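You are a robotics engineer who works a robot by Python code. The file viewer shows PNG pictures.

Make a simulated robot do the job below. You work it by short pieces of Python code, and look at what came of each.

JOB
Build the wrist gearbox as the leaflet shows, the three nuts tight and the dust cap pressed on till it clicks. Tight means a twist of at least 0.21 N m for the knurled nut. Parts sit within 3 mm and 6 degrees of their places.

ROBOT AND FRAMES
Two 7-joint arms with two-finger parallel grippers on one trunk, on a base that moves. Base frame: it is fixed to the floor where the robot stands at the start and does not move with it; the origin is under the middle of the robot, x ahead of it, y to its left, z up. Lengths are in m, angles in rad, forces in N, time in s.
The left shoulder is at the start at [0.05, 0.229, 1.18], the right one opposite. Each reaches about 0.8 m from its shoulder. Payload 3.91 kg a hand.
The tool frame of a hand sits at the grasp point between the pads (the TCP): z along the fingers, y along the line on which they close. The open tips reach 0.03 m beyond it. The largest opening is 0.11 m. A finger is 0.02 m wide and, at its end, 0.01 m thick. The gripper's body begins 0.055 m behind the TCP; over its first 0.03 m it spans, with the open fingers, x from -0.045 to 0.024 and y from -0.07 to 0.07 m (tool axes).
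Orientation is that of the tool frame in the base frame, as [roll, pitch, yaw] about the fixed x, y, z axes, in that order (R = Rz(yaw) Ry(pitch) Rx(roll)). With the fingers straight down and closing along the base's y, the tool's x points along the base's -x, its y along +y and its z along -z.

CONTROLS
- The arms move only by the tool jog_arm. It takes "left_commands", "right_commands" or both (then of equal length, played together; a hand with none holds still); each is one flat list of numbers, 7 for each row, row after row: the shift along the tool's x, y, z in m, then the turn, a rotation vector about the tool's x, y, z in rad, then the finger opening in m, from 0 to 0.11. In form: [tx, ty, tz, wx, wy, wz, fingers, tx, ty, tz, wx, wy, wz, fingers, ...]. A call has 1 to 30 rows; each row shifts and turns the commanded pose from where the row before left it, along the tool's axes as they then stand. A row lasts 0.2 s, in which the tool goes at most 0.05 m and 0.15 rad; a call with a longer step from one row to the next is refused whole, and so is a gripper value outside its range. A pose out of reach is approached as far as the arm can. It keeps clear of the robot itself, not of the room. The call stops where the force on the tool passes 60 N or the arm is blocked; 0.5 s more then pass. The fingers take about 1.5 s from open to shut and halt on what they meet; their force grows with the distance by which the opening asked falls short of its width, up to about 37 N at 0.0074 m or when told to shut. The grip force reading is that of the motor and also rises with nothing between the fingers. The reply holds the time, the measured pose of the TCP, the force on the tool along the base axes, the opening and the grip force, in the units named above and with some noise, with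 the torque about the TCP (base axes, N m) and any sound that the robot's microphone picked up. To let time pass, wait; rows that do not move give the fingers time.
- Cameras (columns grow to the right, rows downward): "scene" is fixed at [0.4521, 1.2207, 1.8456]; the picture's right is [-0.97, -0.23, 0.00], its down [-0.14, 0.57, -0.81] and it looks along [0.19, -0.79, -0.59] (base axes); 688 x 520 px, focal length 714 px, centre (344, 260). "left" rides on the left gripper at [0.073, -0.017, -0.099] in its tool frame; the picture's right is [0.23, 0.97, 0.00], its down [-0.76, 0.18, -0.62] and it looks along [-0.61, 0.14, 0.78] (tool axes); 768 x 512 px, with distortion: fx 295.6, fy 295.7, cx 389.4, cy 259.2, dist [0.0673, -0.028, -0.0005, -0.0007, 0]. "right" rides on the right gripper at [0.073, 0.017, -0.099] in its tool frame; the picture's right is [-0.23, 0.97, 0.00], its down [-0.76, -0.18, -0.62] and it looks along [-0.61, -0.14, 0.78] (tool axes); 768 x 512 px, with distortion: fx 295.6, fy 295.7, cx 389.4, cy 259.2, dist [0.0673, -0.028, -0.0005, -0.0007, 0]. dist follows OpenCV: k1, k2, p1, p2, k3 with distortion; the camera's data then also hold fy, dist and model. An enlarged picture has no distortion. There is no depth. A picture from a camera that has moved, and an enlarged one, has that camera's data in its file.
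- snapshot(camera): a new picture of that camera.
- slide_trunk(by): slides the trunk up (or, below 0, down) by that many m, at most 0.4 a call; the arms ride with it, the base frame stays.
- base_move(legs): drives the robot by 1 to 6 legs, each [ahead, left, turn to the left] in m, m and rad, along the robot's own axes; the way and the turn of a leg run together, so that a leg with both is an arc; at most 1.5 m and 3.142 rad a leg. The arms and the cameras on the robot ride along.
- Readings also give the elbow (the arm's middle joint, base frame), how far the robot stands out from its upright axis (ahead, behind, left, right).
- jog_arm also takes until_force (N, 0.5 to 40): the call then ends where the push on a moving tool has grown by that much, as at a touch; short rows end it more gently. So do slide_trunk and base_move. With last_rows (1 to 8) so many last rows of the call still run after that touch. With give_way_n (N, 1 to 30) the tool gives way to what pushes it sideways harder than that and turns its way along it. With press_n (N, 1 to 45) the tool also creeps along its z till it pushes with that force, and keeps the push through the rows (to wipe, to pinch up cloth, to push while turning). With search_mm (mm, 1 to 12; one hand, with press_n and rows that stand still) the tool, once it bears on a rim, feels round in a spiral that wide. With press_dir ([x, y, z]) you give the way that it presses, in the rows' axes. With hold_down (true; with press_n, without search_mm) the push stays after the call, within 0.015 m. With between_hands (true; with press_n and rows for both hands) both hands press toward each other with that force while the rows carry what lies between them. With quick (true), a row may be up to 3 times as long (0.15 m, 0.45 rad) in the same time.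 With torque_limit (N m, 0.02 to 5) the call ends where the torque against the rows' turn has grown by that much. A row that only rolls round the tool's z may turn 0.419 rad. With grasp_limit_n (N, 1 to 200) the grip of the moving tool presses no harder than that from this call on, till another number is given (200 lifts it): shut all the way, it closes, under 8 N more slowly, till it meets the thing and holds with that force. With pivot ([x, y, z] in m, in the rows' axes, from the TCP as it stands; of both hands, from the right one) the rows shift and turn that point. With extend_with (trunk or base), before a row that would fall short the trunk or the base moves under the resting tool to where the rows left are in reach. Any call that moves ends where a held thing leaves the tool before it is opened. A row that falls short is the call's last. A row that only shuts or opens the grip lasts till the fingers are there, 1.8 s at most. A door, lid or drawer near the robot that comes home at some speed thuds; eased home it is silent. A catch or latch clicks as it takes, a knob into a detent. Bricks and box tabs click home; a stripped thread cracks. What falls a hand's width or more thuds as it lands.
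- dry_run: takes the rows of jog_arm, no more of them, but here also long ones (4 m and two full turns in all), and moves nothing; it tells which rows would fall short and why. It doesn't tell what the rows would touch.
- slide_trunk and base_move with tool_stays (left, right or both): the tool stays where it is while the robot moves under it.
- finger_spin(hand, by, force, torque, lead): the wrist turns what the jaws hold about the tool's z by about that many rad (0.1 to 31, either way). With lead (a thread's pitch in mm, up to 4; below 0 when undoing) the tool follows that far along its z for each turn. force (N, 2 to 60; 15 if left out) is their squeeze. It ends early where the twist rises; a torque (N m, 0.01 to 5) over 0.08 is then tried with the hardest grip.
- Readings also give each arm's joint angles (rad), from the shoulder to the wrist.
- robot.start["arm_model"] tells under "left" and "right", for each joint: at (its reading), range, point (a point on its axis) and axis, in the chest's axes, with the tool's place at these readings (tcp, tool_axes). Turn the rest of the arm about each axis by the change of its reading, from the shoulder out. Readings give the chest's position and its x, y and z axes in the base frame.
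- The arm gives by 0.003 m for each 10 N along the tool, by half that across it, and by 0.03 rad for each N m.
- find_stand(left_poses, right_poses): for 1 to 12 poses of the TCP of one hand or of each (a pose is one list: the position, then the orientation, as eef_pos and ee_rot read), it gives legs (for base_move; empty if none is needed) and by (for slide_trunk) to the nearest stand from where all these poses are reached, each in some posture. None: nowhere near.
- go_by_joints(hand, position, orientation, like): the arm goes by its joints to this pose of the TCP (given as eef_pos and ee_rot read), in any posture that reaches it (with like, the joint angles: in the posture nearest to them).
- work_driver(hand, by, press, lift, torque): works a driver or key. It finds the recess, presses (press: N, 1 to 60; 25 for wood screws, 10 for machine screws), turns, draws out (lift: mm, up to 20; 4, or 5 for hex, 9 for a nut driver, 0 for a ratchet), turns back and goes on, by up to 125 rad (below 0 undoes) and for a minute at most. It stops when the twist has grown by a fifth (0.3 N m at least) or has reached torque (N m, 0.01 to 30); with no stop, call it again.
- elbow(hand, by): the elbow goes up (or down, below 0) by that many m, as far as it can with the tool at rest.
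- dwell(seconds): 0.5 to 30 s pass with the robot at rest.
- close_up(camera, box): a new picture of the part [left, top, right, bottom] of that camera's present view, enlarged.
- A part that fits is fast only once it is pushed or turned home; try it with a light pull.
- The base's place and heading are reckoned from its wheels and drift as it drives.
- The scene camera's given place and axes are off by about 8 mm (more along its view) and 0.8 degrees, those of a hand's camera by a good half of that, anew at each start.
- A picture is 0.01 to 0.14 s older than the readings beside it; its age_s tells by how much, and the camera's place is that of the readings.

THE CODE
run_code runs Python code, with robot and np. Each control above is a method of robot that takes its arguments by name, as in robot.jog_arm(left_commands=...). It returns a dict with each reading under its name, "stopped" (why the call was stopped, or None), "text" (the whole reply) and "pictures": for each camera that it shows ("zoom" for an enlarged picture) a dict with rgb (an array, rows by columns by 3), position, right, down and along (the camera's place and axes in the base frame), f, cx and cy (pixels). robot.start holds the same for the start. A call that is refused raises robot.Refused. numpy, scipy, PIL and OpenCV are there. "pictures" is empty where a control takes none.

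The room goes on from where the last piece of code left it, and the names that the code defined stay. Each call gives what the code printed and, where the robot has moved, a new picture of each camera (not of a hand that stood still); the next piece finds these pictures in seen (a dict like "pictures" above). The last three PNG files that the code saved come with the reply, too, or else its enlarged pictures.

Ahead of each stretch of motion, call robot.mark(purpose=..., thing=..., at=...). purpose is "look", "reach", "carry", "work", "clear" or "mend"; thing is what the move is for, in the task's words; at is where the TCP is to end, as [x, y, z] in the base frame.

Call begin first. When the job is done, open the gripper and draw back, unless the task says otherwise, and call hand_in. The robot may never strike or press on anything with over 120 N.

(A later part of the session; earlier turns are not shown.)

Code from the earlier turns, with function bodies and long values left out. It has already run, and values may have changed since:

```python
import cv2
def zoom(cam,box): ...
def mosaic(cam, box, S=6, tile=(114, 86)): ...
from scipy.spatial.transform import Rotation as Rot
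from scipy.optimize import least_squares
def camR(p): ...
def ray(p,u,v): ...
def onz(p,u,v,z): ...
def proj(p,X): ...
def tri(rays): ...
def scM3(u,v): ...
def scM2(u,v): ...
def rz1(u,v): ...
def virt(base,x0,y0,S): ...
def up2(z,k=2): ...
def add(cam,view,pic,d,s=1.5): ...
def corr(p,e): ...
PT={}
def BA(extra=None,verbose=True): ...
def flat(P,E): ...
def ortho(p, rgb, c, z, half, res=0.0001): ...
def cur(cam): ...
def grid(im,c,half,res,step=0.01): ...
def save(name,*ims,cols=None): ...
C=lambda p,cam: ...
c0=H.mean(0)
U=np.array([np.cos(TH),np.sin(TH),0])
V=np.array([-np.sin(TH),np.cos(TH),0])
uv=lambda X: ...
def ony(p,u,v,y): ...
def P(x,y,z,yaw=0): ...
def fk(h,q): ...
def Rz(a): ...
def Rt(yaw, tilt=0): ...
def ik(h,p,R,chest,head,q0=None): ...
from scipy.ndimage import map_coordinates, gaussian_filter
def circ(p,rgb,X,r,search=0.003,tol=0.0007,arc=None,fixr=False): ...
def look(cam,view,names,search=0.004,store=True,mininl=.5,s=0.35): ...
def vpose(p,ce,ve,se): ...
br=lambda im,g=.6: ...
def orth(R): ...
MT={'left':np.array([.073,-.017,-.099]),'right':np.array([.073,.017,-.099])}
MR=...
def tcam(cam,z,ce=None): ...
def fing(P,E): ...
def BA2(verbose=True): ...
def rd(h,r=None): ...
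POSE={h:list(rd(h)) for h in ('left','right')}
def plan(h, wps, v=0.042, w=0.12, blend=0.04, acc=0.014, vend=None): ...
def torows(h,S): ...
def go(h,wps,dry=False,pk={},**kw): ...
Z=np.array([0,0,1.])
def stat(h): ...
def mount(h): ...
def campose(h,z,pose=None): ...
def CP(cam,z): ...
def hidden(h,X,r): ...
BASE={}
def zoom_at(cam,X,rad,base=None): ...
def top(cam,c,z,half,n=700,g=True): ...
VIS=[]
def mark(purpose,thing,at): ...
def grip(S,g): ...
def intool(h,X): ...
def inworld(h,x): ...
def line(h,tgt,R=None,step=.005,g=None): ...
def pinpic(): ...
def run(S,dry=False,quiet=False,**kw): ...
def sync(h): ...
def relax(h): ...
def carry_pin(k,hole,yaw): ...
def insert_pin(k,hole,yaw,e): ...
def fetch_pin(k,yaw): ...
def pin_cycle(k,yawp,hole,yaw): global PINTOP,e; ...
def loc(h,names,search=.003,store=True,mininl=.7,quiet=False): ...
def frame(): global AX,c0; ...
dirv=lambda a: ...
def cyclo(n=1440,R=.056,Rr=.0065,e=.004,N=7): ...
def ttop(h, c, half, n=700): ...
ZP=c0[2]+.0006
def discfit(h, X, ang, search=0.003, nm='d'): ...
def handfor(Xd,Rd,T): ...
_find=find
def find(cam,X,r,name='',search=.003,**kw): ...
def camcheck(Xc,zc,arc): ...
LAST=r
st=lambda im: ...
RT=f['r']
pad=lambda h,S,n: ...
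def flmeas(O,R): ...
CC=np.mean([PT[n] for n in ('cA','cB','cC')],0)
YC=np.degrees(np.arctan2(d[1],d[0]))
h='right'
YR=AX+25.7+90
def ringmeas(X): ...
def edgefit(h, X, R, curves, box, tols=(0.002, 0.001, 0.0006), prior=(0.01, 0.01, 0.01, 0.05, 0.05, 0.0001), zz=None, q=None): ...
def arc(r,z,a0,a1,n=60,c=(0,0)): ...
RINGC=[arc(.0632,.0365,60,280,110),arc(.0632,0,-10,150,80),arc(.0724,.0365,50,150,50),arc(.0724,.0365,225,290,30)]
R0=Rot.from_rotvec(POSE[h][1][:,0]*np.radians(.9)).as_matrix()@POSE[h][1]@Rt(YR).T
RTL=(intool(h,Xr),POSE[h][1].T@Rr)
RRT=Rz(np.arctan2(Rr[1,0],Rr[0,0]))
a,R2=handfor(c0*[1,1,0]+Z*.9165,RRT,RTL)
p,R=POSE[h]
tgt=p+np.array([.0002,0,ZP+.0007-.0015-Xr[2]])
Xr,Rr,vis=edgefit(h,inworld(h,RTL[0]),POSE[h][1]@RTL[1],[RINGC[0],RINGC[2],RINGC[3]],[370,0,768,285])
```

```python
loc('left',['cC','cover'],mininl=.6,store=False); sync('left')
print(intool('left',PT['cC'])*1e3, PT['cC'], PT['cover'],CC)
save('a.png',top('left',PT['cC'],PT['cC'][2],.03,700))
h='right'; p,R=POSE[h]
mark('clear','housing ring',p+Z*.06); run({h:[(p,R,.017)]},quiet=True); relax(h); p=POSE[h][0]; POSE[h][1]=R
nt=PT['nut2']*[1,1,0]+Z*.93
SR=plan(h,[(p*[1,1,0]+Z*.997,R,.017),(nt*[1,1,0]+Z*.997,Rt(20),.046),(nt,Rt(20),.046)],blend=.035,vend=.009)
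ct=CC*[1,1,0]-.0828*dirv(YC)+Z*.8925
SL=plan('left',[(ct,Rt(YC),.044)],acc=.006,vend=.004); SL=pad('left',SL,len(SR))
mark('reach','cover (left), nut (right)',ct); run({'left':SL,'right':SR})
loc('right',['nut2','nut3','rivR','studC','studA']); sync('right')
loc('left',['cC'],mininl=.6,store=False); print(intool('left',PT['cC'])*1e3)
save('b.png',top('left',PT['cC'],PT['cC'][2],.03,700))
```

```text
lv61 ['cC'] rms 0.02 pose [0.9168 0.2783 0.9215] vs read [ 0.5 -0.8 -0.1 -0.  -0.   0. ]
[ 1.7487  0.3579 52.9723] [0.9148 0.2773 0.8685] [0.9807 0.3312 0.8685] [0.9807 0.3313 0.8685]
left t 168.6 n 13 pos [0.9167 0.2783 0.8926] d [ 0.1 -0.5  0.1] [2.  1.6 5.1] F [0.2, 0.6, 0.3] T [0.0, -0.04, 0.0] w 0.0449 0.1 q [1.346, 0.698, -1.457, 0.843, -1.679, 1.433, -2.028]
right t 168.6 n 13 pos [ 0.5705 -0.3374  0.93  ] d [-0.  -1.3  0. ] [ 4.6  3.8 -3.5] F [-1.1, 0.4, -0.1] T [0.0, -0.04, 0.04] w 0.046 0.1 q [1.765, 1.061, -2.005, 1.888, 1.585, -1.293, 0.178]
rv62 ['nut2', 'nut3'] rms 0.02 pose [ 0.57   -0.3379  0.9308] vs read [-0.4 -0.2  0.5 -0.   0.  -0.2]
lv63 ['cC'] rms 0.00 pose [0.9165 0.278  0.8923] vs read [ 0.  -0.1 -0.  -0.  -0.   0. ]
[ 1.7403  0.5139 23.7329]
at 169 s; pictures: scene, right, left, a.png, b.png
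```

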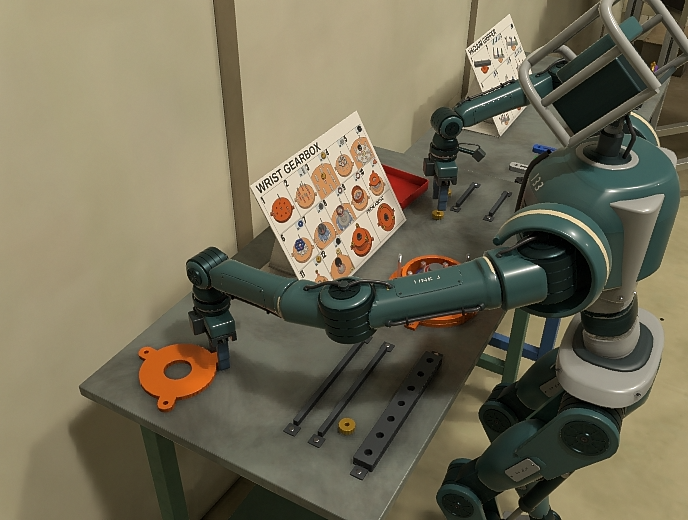

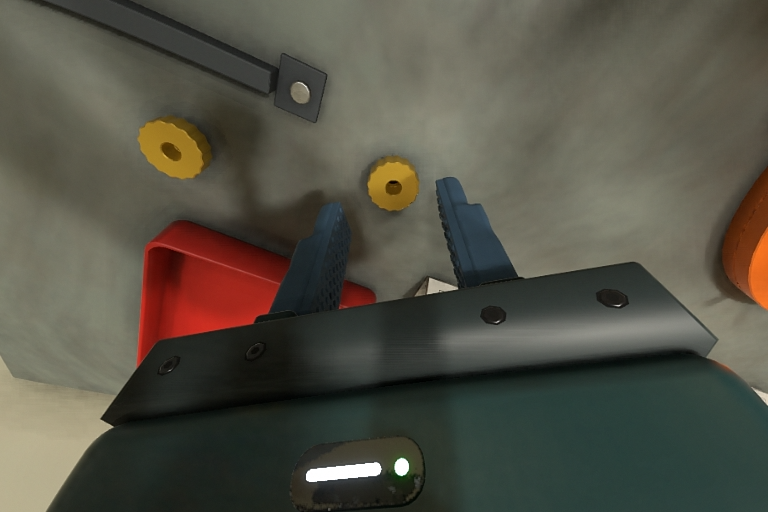

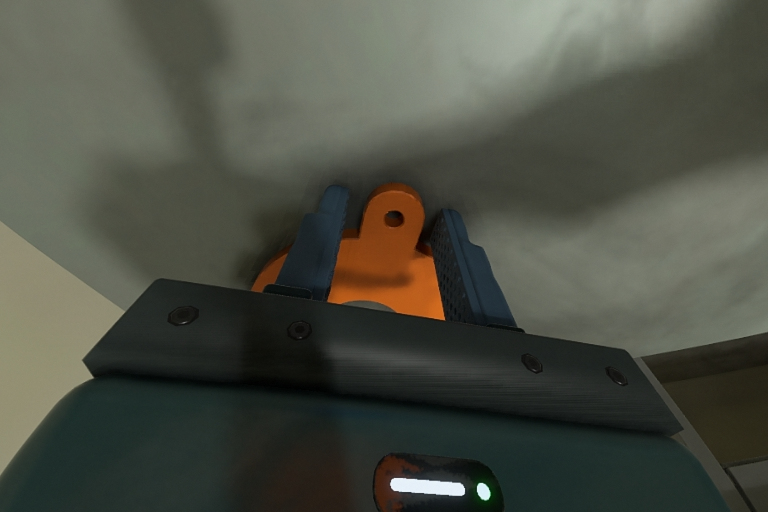

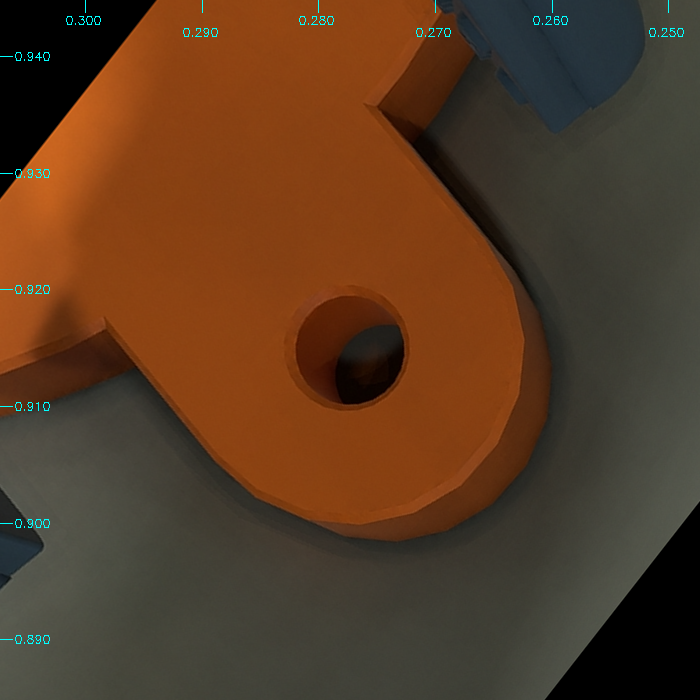

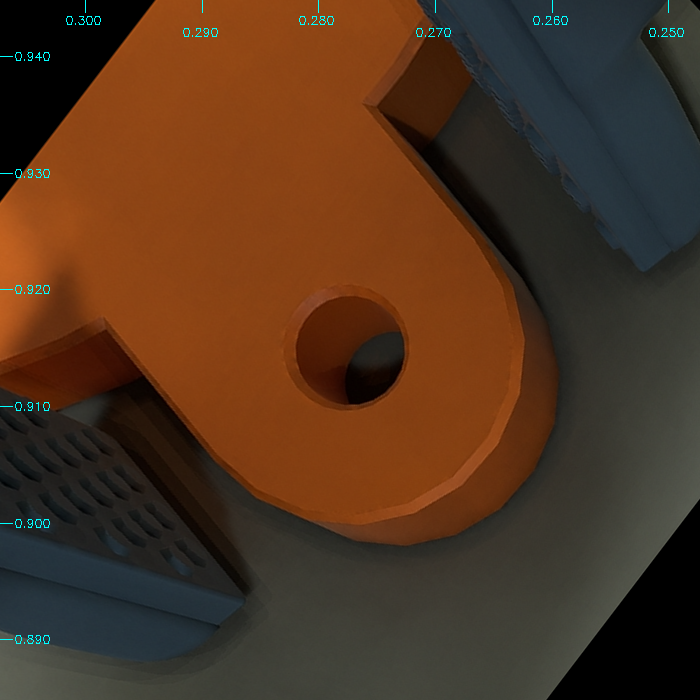

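```python
h='left'; sync(h); p,R=POSE[h]; p2=p+R@[-.0019,.0005,.0012]
mark('reach','cover',p2); run({h:[(p2,R,.038),(p2,R,.036),(p2,R,0.)]})
POSE[h]=[p2,R]
f=find(h,PT['cC'],.0046,'cC',search=.003); print(intool(h,f['X'])*1e3,f['r'])
zc0=zoom(h,[250,170,520,350]); zs0=zoom('scene',[125,330,245,420])
mark('carry','cover',p2+Z*.012); run({h:line(h,p2+Z*.012,R,step=.003)})
zc1=zoom(h,[250,170,520,350]); zs1=zoom('scene',[125,330,245,420])
save('a.png',zc0['rgb'],zc1['rgb'],zs0['rgb'],zs1['rgb'],cols=2)
```

```text
left t 169.6 n 3 pos [0.917  0.2801 0.8916] d [-0.7  0.5  0.5] [-0.1  0.6 -2.8] F [-0.6, 0.1, 0.4] T [-0.02, -0.04, -0.01] w 0.0299 37.1 q [1.344, 0.698, -1.456, 0.836, -1.679, 1.431, -2.037]
[ 3.5881 -0.1001 22.5326] 0.004639320398183939
left t 171.0 n 5 pos [0.9184 0.2808 0.9022] d [ 0.7  1.2 -0.9] [-4.  -1.3 -3.8] F [0.4, -0.7, -2.5] T [-0.1, 0.14, -0.05] w 0.0299 36.8 q [1.363, 0.712, -1.452, 0.857, -1.676, 1.452, -2.032]
at 171 s; pictures: scene, left, a.png
```

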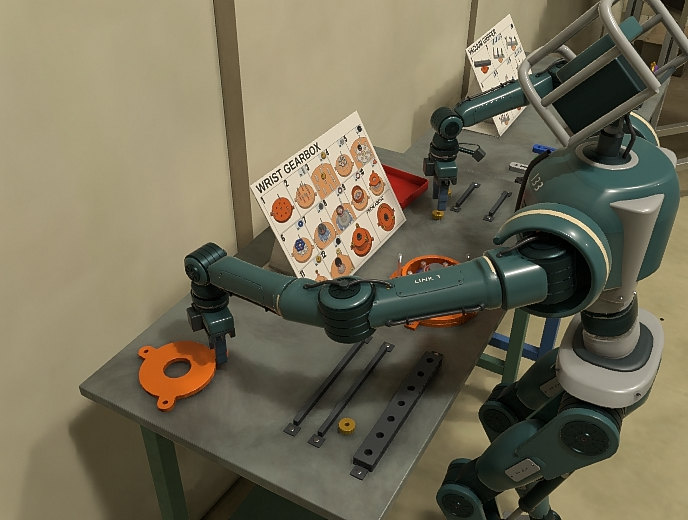

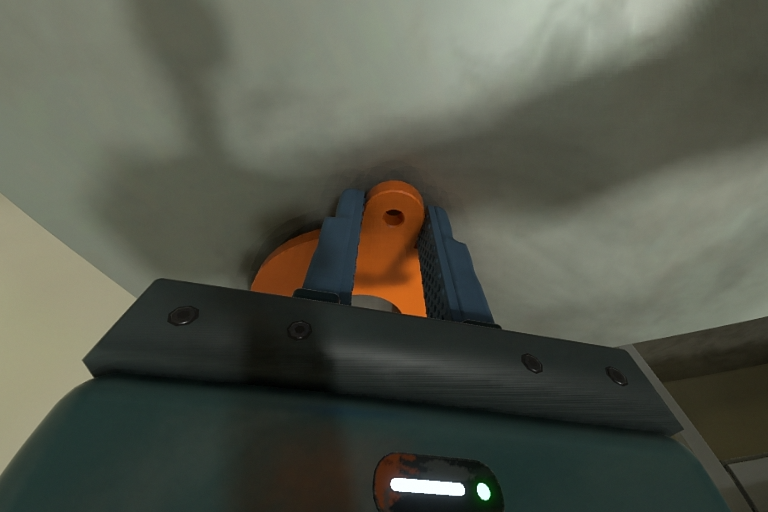

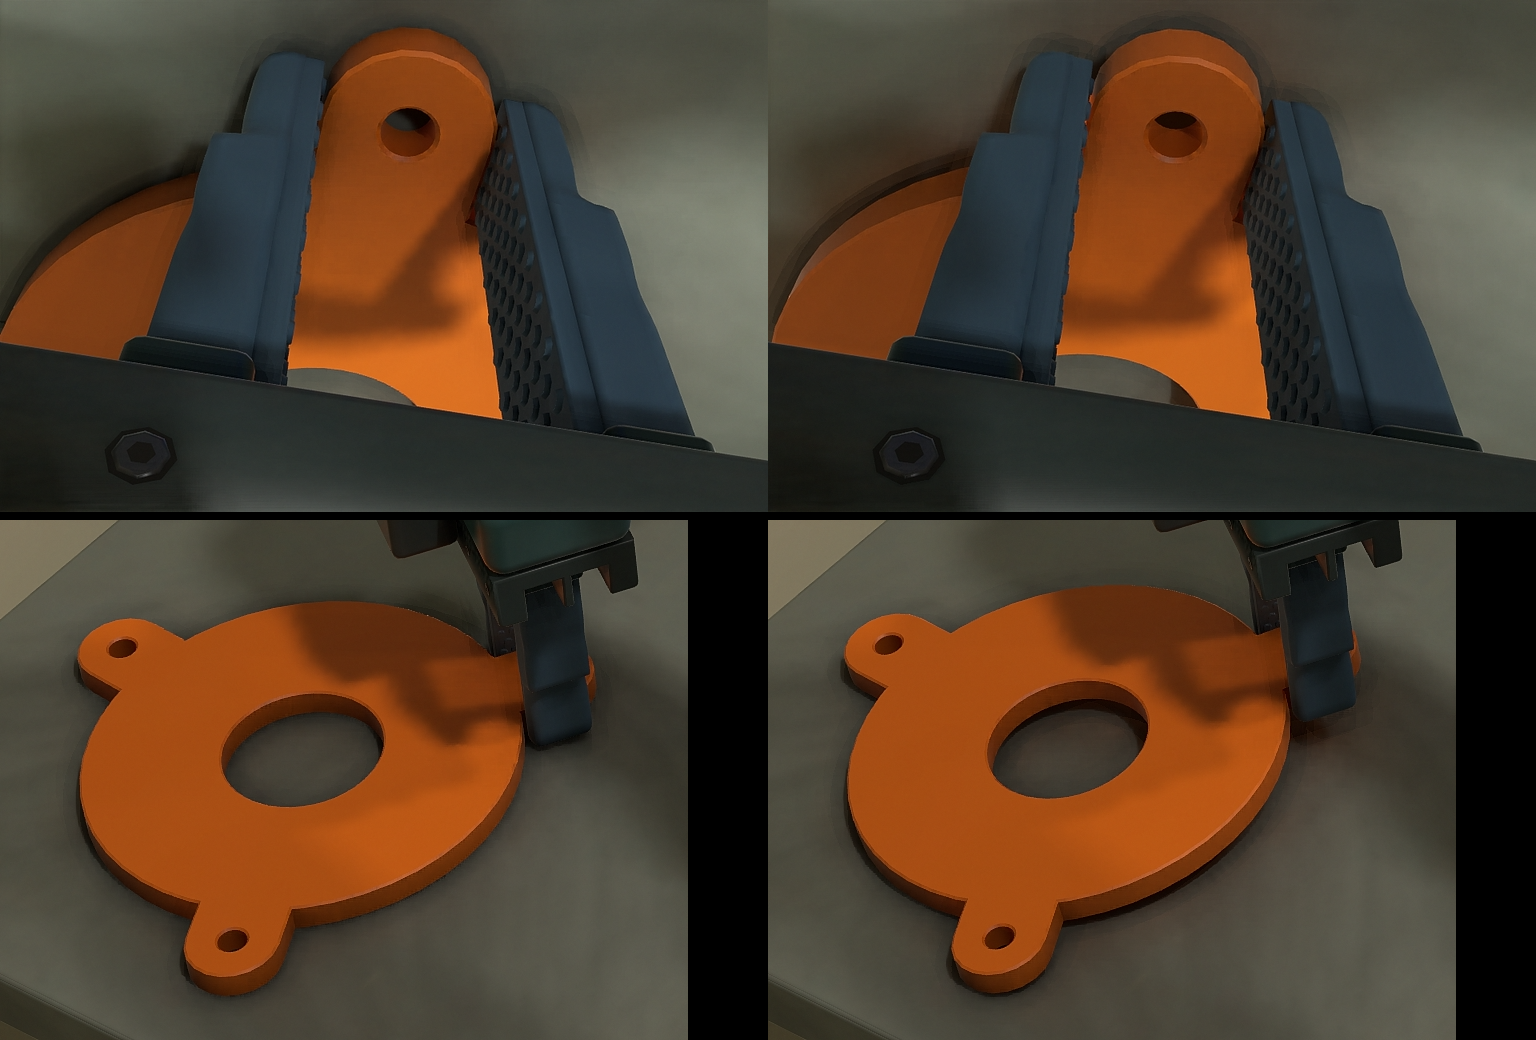

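```python
YK=YC+30; kt=CC*[1,1,0]+.0485*dirv(YK+90)
print(ik('left',kt+Z*.896,Rt(YK),np.array(LAST['chest position']),np.radians(-16),LAST['left_joint angles']))
p,R=POSE[h]
mark('mend','cover',p2); run({h:line(h,p2+Z*.0003,R,step=.004)+[(p2+Z*.0003,R,.042)]})
POSE[h][0]=p2.copy(); sync(h)
S=plan(h,[(p2*[1,1,0]+Z*.918,R,.044),(kt+Z*.918,Rt(YK),.058),(kt+Z*.908,Rt(YK),.058)],blend=.008,acc=.011,vend=.008)
run({h:S},dry=True)
mark('reach','cover',kt+Z*.896); run({h:S})
loc(h,['r3','r4','r6'],store=False); sync(h)
def covfit(search=.003):
    out={}
    for n,r in (('cC',.0046),('cA',.0046),('cB',.0046)):
        if hidden(h,PT[n],r)>2: continue
        f=find(h,PT[n],r,n,search=search); print(n,np.round((f['X']-PT[n])*1e3,2),f['r'],f['inl'],np.round(intool(h,f['X'])*1e3,2)); out[n]=f
    return out
m=covfit(); save('a.png',top(h,CC,CC[2],.11,800))
```

```text
(array([ 1.3584,  0.6829, -1.4334,  0.5783, -1.6629,  1.4346, -1.7617]), np.float64(0.00025834021630524923))
left t 172.2 n 4 pos [0.9176 0.2796 0.8921] d [-0.1  0.   0.7] [-3.6 -0.4  4. ] F [0.6, 0.5, 0.0] T [0.03, -0.01, 0.0] w 0.0418 0.0 q [1.344, 0.702, -1.454, 0.84, -1.677, 1.429, -2.033]
10 every row is in reach
left t 174.7 n 10 pos [0.9355 0.3485 0.9081] d [0.2 0.1 0.1] [ 2.5 -4.8 -2.6] F [0.7, 0.0, -0.5] T [0.02, 0.01, 0.0] w 0.0574 0.0 q [1.375, 0.714, -1.429, 0.634, -1.672, 1.456, -1.74]
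lv64 ['r4'] rms 0.01 pose [0.9345 0.3479 0.9094] vs read [-0.4  0.2  0.8  0.1  0.2 -0. ]
cC [-0.37  0.91  0.  ] 0.004648899544815595 0.8666666666666667 [72.47 -5.85 40.52]
cA [-0.84  1.42  0.  ] 0.0046545104164896645 1.0 [  -2.   -132.73   41.46]
at 175 s; pictures: scene, left, a.png
```

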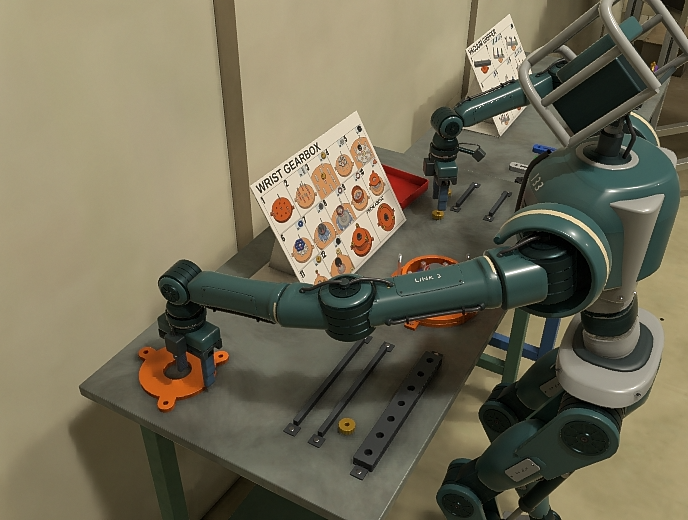

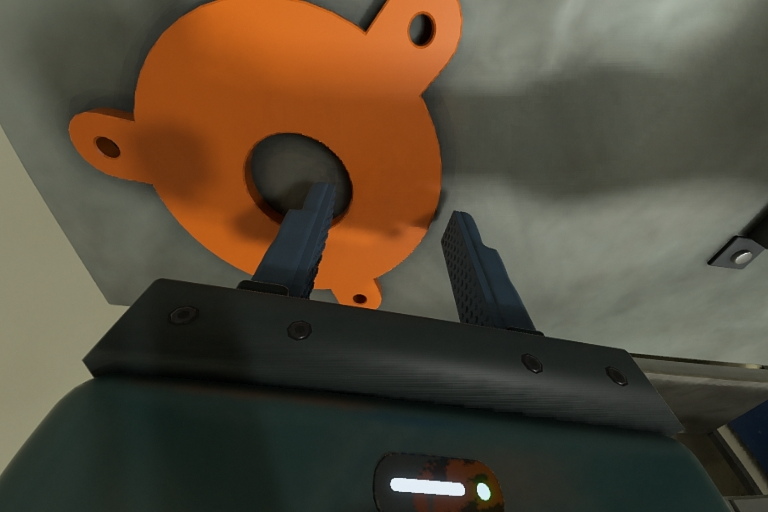

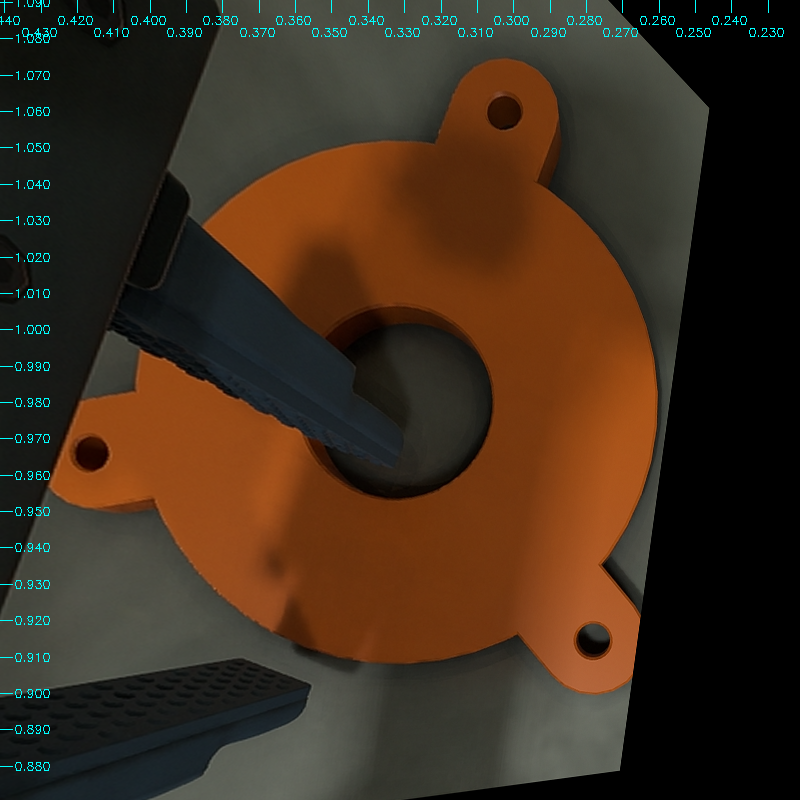

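```python
RS=np.mean([np.linalg.norm((PT[n]-CC)[:2]) for n in ('cA','cB','cC')]); print(RS)
def coverpose(X,R,search=.003):
    # frame: x toward ear A, origin at the holes' upper edge
    M=[RS*dirv(0),RS*dirv(120),RS*dirv(240),np.zeros(3)]; rr=[.00463]*3+[.0264]; F={}
    for it in range(2):
        F={}
        for i,m_ in enumerate(M):
            if i<3 and hidden(h,X+R@m_,rr[i])>4: continue
            u_=proj(CP(h,BASE.setdefault(h,cur(h))),X+R@m_)[0]
            if not(5<u_[0]<763 and 5<u_[1]<507): continue
            f=find(h,X+R@m_,rr[i],'c%d'%i,search if it==0 else .001,**(dict(arc=(np.degrees(np.arctan2(R[1,0],R[0,0]))-170,np.degrees(np.arctan2(R[1,0],R[0,0]))+40)) if i==3 else {}))
            if f and f['inl']>.6 and abs(f['r']-rr[i])<(.0004 if i<3 else .001): F[i]=f
        def e(x):
            Rr=Rot.from_rotvec(x[3:]).as_matrix()@R
            return np.concatenate([(proj(campose(h,f['z']),X+x[:3]+Rr@M[i])[0]-f['uv'])/f['z']['f']*.15/.0001 for i,f in F.items()]+[x[3:5]/.02,x[2:3]/.002])
        s=least_squares(e,np.zeros(6),x_scale=1e-3,loss='soft_l1'); X=X+s.x[:3]; R=Rot.from_rotvec(s.x[3:]).as_matrix()@R
    print('cover',{i:(round(f['r']*1e3,2),round(f['inl'],2)) for i,f in F.items()},'rms',np.sqrt(np.mean(s.fun**2)).round(2),X,'ang %.2f'%np.degrees(np.arctan2(R[1,0],R[0,0])),'normal',np.round(np.degrees(R[:2,2]),2),'in tool',np.round(intool(h,X)*1e3,2))
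    return X,R
Xc,Rc=coverpose(CC+[-.0005,.001,0],Rz(np.radians(YC-60)))
aA=np.degrees(np.arctan2(Rc[1,0],Rc[0,0])); R2=Rt(aA+90); kt=Xc-R2@np.array([0,-.0483,.0267])
mark('reach','cover',kt); run({h:grip(plan(h,[(kt,R2,.056)],acc=.005,vend=.003),0.)})
loc(h,['r4'],store=False); sync(h); Xc,Rc=coverpose(Xc,Rc); CT=(intool(h,Xc),POSE[h][1].T@Rc)
save('a.png',zoom(h,[230,90,520,310])['rgb'])
```

```text
0.08512350678734065
cover {0: (np.float64(4.67), np.float64(1.0)), 2: (np.float64(4.67), np.float64(0.86)), 3: (np.float64(26.57), np.float64(0.99))} rms 0.01 [0.98   0.3325 0.8682] ang -20.43 normal [-0.14 -0.12] in tool [ -1.56 -47.83  41.45]
left t 176.7 n 5 pos [0.9364 0.3506 0.894 ] d [ 1.6  1.2 -0.9] [ 1.6  4.3 -1.6] F [0.0, -0.3, 1.2] T [-0.03, 0.02, -0.04] w 0.0466 36.8 q [1.354, 0.682, -1.428, 0.565, -1.665, 1.435, -1.77]
lv65 [] rms 0.00 pose [0.9359 0.3501 0.8949] vs read [0. 0. 0. 0. 0. 0.]
cover {0: (np.float64(4.67), np.float64(1.0)), 2: (np.float64(4.69), np.float64(0.87)), 3: (np.float64(26.62), np.float64(0.91))} rms 0.14 [0.9814 0.3336 0.8684] ang -19.14 normal [-0.28 -0.84] in tool [ -0.51 -48.46  26.34]
at 177 s; pictures: scene, left, a.png
```

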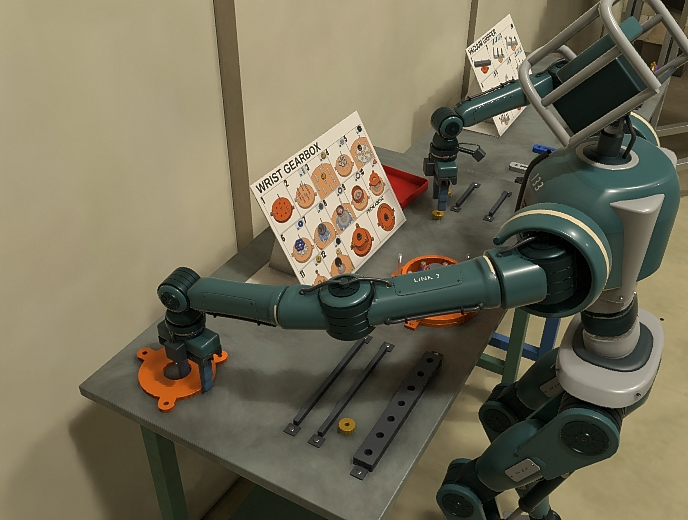

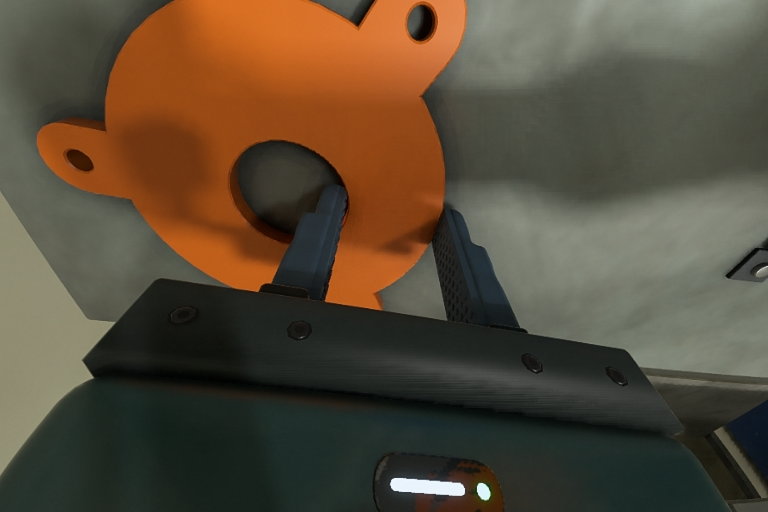

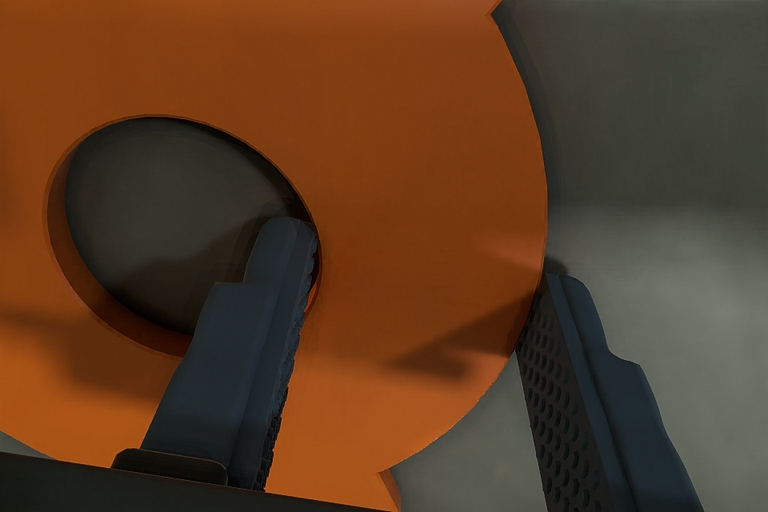

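```python
COVC=[arc(.0722,0,14,106,60),arc(.0722,0,254,346,70),arc(.0722,0,134,226,60),arc(.02655,0,0,360,70)]+[arc(.00465,0,0,360,24,(RS*dirv(a))[:2]) for a in (0,240)]+[arc(.015,0,-80,80,24,(RS*dirv(0))[:2])]
Xc,Rc,vis0=edgefit(h,Xc,Rz(np.arctan2(Rc[1,0],Rc[0,0])),COVC,[25,0,490,320],tols=(.0015,.0008,.0006),prior=(.01,.01,.01,.05,.05,.05)); CT=(intool(h,Xc),POSE[h][1].T@Rc); print(CT[0]*1e3)
p,R=POSE[h]; p2=p+Z*.03-.004*U
mark('carry','cover',p2); run({h:plan(h,[(p2,R,0.)],acc=.005)})
loc(h,['r4','r3'],store=False); sync(h)
Xc,Rc,vis=edgefit(h,inworld(h,CT[0]),POSE[h][1]@CT[1],COVC,[25,0,490,320],tols=(.003,.0015,.0008,.0006),prior=(.01,.01,.01,.05,.05,.05)); print(intool(h,Xc)*1e3,np.degrees(Rot.from_matrix(POSE[h][1].T@Rc@CT[1].T).as_rotvec()))
save('a.png',vis0,vis)
```

```text
fit [0.9816 0.3337 0.8679] tilt [-0.17 -0.21] ang -19.18 inl 223/259 sd [0.02 0.02 0.04 0.89 0.57 0.46]
[ -0.6412 -48.6523  26.7969]
left t 178.3 n 5 pos [0.9332 0.3507 0.9248] d [ 1.1 -0.5 -0.1] [1.8 8.4 1.5] F [1.2, 0.2, -4.4] T [0.07, 0.2, -0.03] w 0.0466 36.5 q [1.403, 0.73, -1.429, 0.653, -1.67, 1.499, -1.73]
lv66 [] rms 0.00 pose [0.9331 0.3507 0.9248] vs read [0. 0. 0. 0. 0. 0.]
fit [0.9787 0.3344 0.8975] tilt [ 0.28 -0.35] ang -19.07 inl 204/258 sd [0.03 0.02 0.04 0.97 0.57 0.52]
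[ -0.6381 -48.6652  26.8216] [-0.0201 -0.0098 -0.0263]
at 178 s; pictures: scene, left, a.png
```

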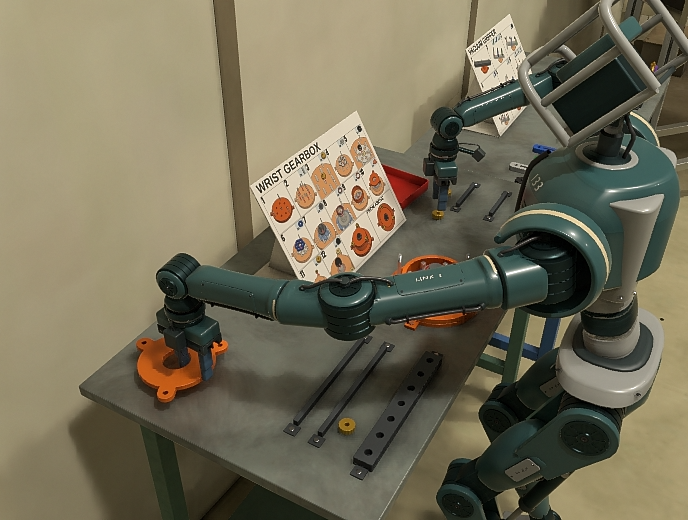

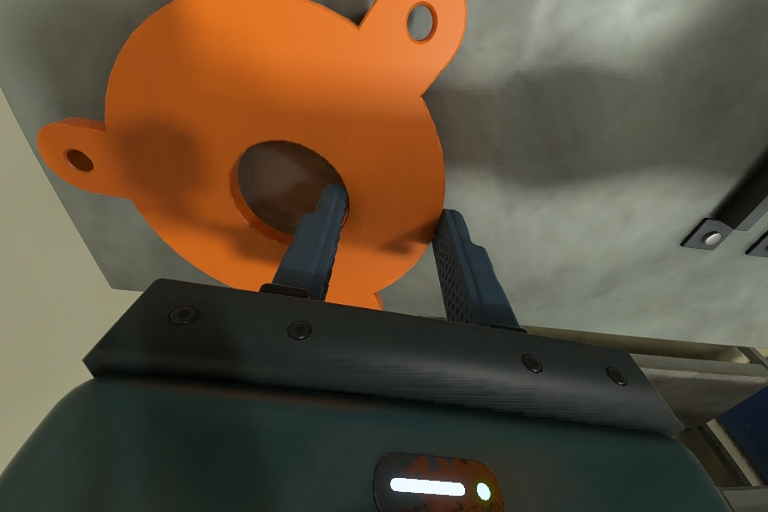

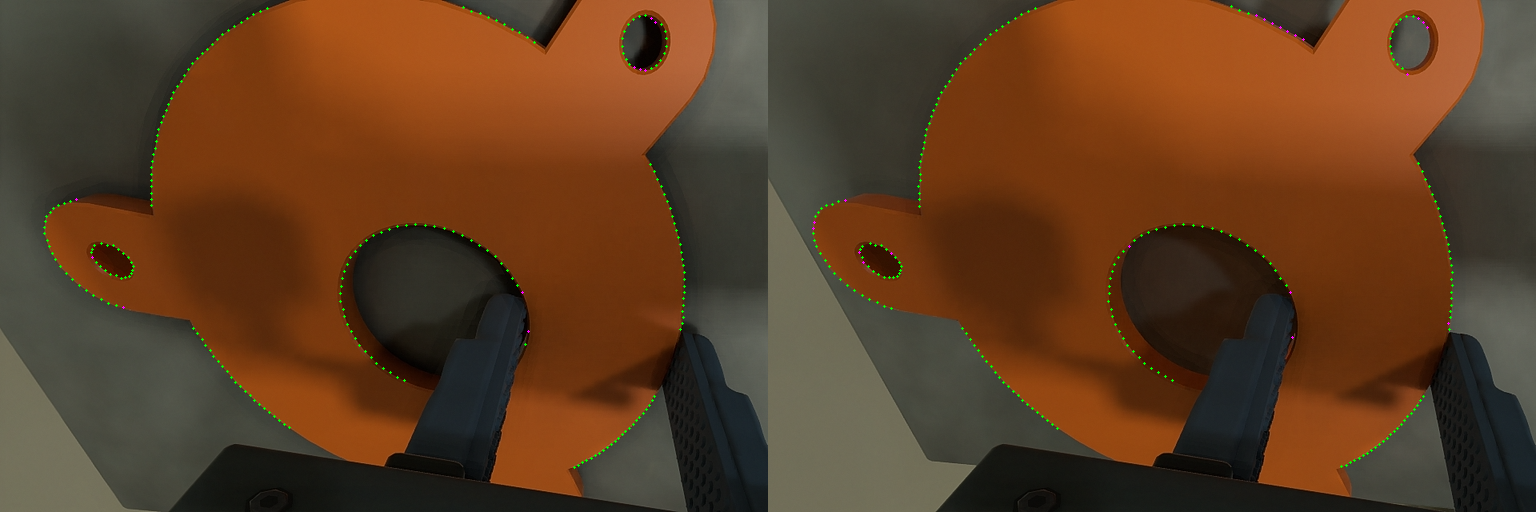

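```python
CT=(intool(h,Xc),POSE[h][1].T@Rc); SC0=np.mean([PT['stud'+k] for k in 'ABC'],0); RCV=Rz(np.radians(AX+90)); print(SC0)
hv,R2=handfor(SC0*[1,1,0]+Z*(SC0[2]+.005+.010),RCV,CT); p,R=POSE[h]
S=plan(h,[(p*[1,1,0]-.05*U+Z*1.0,R,None),(.56*U+.42*V+Z*1.003,R2,None),(hv*[1,1,0]+Z*1.003,R2,None),(hv,R2,None)],blend=.05,v=.032,acc=.008,vend=.006)
run({h:S},dry=True)
mark('carry','cover',hv); run({h:S})
sync(h)
Xc,Rc,vis=edgefit(h,inworld(h,CT[0]),POSE[h][1]@CT[1],COVC,[25,0,490,320],tols=(.0015,.0008,.0006),prior=(.01,.01,.01,.05,.05,.05)); print(intool(h,Xc)*1e3,np.degrees(Rot.from_matrix(POSE[h][1].T@Rc@CT[1].T).as_rotvec()))
save('a.png',vis,zoom(h,[370,0,480,73])['rgb'],zoom(h,[30,110,160,200])['rgb'],zoom(h,[220,120,380,260])['rgb'],cols=2)
```

```text
[ 0.5385 -0.0162  0.9426]
25 every row is in reach
left t 183.7 n 25 pos [ 0.4902 -0.0026  0.9822] d [-1.9 -0.4 -2.5] [-2.7 -3.   2. ] F [-0.6, -0.2, -4.6] T [0.06, 0.2, 0.03] w 0.0466 37.3 q [1.466, 0.257, -1.508, 2.22, -1.632, 1.656, 0.368]
fit [ 0.5382 -0.0164  0.9571] tilt [-0.1   0.28] ang -15.95 inl 191/258 sd [0.03 0.02 0.04 1.06 0.59 0.46]
[ -0.5955 -48.681   26.8802] [-0.0295  0.139   0.0379]
at 184 s; pictures: scene, left, a.png
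```

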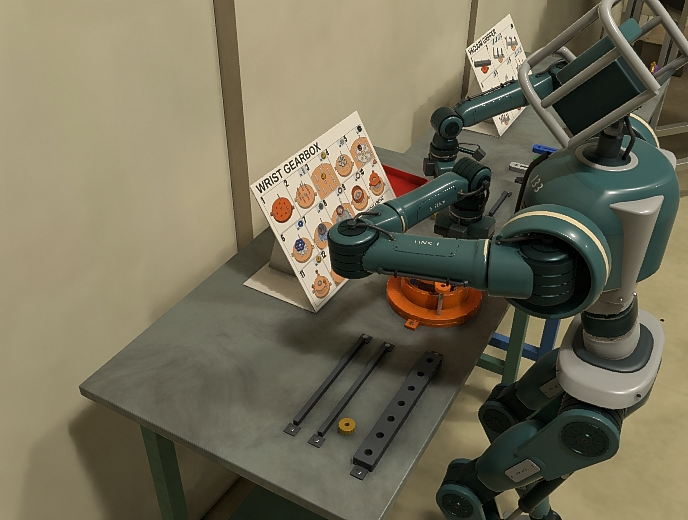

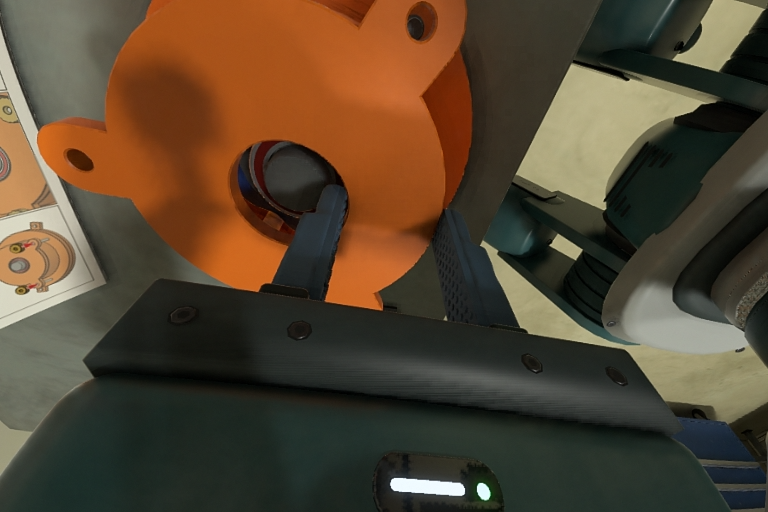

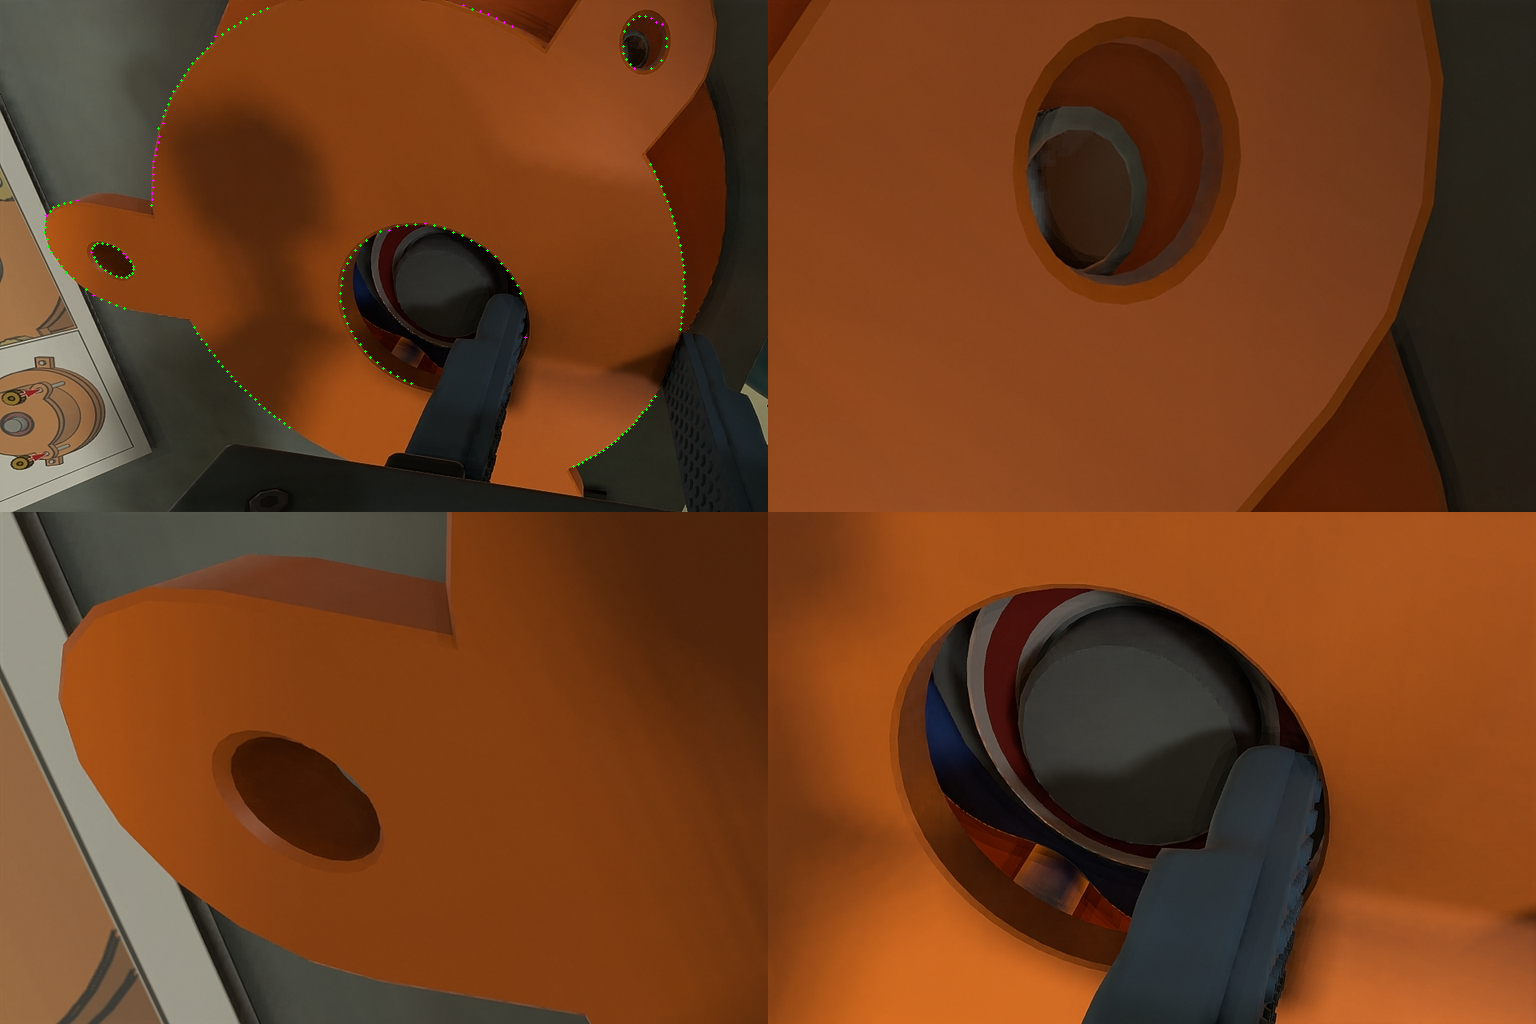

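```python
VIS.clear(); BASE.clear()
pe,Re=rd(h); b=cur(h); R0=orth(Re+orth(camR(b))@MR[h].T); pr=(pe+np.array(b['position'])-R0@MT[h])/2; POSE[h]=[pr,R0]; print(pr)
f=find(h,PT['studC'],.003,'studC',search=.003,tol=.0004,arc=(40,290)); print((f['X']-PT['studC'])*1e3,f['r'],f['inl'])
g=find(h,SC0*[1,1,0]+Z*(ZP+.0600),RT,'top',search=.003); print((g['X']-SC0)*1e3,g['r'],g['inl'])
g2=find(h,SC0*[1,1,0]+Z*(ZP+.0500),.0233,'brg',search=.003,arc=(-60,90)); print((g2['X']-SC0)*1e3,g2['r'],g2['inl'])
save('b.png',*[br(v,.6) for v in VIS])
POSE[h][0]=POSE[h][0]-(f['X']-PT['studC']); sync(h)
CT=(np.array([-.00062,-.04867,.02685]),CT[1]); Xc=inworld(h,CT[0]); Rc=POSE[h][1]@CT[1]
for k,a in zip('ABC',(0,120,240)): print(k,np.round((Xc+Rc@(RS*dirv(a))-PT['stud'+k])*1e3,2))
```

```text
[ 0.4904 -0.003   0.982 ]
[-0.9765  0.4769  0.    ] 0.002985524822579487 0.7428571428571429
[ 0.082  -0.909  -2.3703] 0.01464295731316339 0.8
[ -0.1264  -1.1143 -12.3703] 0.023225213403138593 0.8857142857142857
A [-0.45 -0.99 12.9 ]
B [-0.79 -1.1  12.19]
C [-0.48 -1.43 12.52]
at 184 s; pictures: b.png
```

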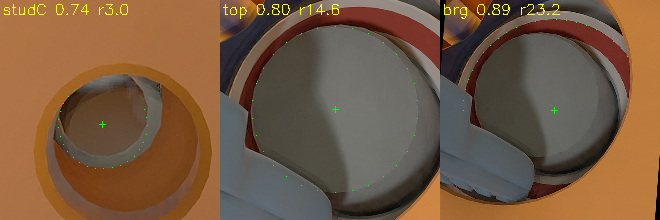

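```python
VIS.clear(); XB=Xc+Rc@(RS*dirv(120))
f=find('scene',XB,.0046,'earB',search=.003); print((f['X']-XB)*1e3,f['r'],f['inl'],'tangential',(f['X']-XB)@dirv(14)*1e3)
zz=zoom_at('scene',XB-Z*.02,.02); im=cv2.resize(zz['rgb'],None,fx=2,fy=2,interpolation=cv2.INTER_CUBIC); q=C(zz,'scene')
for z_ in np.arange(.885,.94,.004):
    for s_ in (-1,1):
        u_=proj(q,PT['studB']*[1,1,0]+Z*z_+s_*.004*dirv(0))[0]*2+.5; cv2.circle(im,(int(round(u_[0])),int(round(u_[1]))),1,(0,255,0),-1)
save('a.png',im); save('b.png',*VIS)
```

```text
[-1.2155 -1.0071  0.    ] 0.004571111634510546 0.9555555555555556 tangential -1.423017198015457
at 184 s; pictures: a.png, b.png
```

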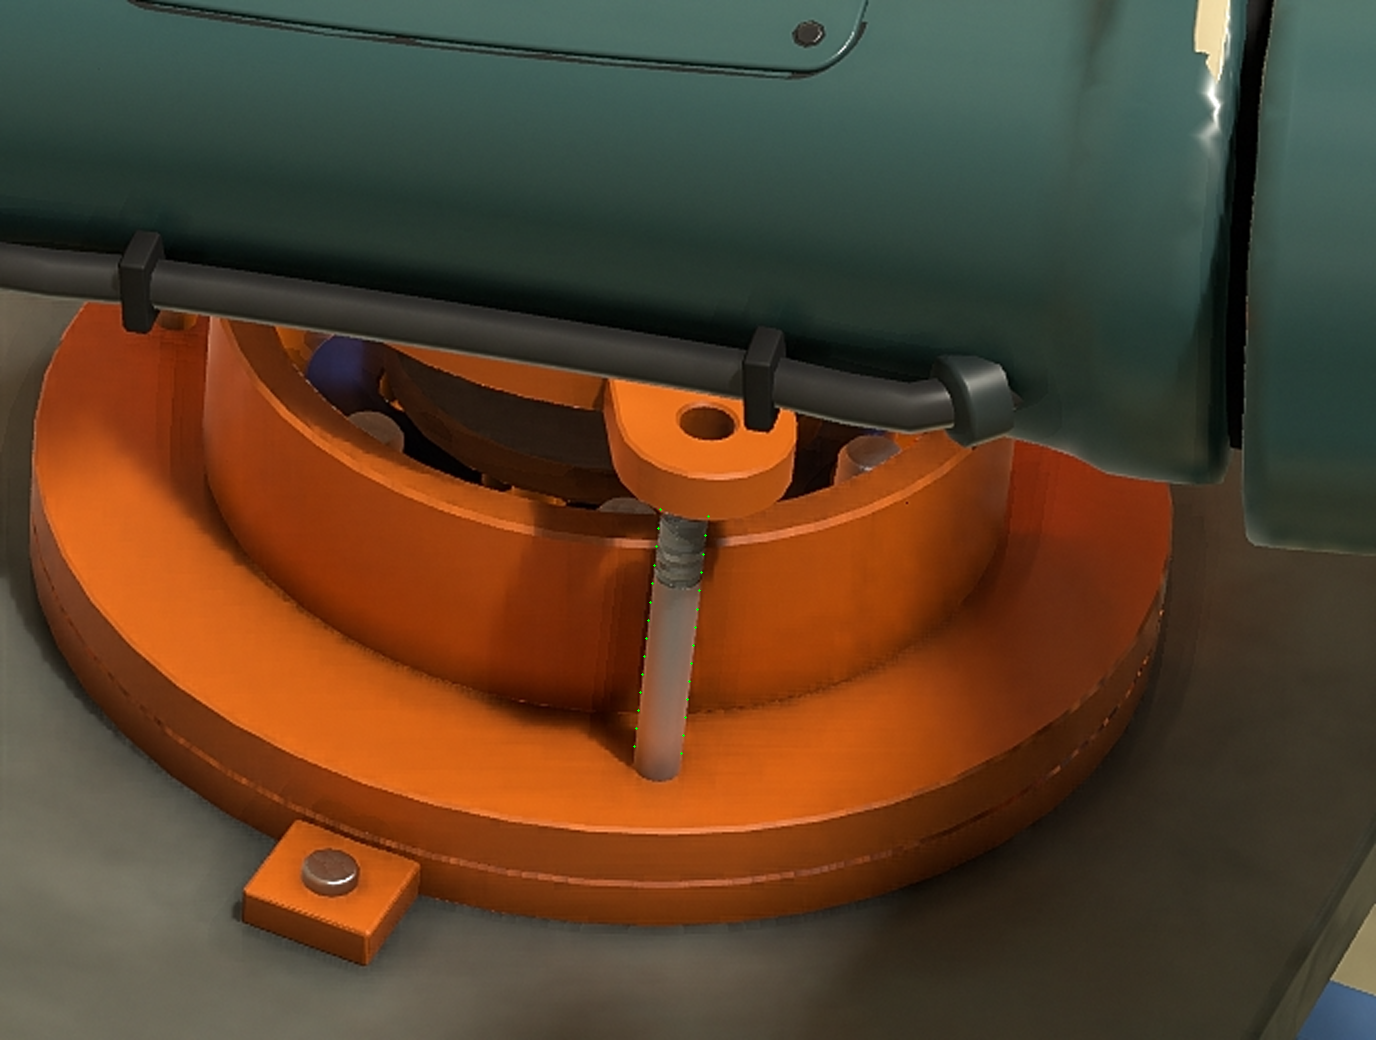

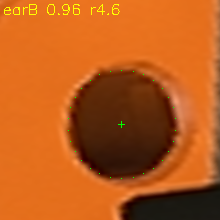

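```python
for n in ('cA','cB','cC'): d=PT[n]-PT['cover']; print(n,np.degrees(np.arctan2(d[1],d[0])),np.hypot(*d[:2]))
for n in 'ABC': d=PT['stud'+n]-SC0; print(n,np.degrees(np.arctan2(d[1],d[0])),np.hypot(*d[:2]))
print('yaw',np.degrees(np.arctan2(-POSE[h][1][1,0],-POSE[h][1][0,0])),'cover ang',np.degrees(np.arctan2(Rc[1,0],Rc[0,0])),np.degrees(Rc[:2,2]),'XB',XB,PT['studB'])
VIS.clear()
for n in ('rivL','r5','r1'):
    f=find('scene',PT[n],.0047,n,search=.003); print(n,(f['X']-PT[n])*1e3,f['inl'])
# table edge direction in the left picture
b=cur(h); q=CP(h,b); zz=zoom(h,[440,0,640,260]); q=CP(h,zz); save('a.png',zz['rgb'],zoom(h,[0,130,200,340])['rgb'])
zE=zz; zE2=zoom(h,[0,130,200,340])
```

```text
cA -20.568294495741895 0.08516613877967134
cB 99.38164182660887 0.08513716544079358
cC -140.69136408880084 0.08506728654178912
A -15.979049912414478 0.08505896043088029
B 104.03280343739081 0.08500302549076764
C -136.00577171220777 0.08501577187323675
yaw 72.76303193738855 cover ang -15.8368118095141 [-0.2088  0.1596] XB [0.5171 0.0651 0.9549] [0.5179 0.0662 0.9427]
rivL [-0.1576 -0.0638  0.    ] 0.7888888888888889
r5 [-0.1199  0.0592  0.    ] 0.7666666666666667
r1 [-0.4974 -0.2531  0.    ] 0.7
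at 184 s; pictures: a.png
```

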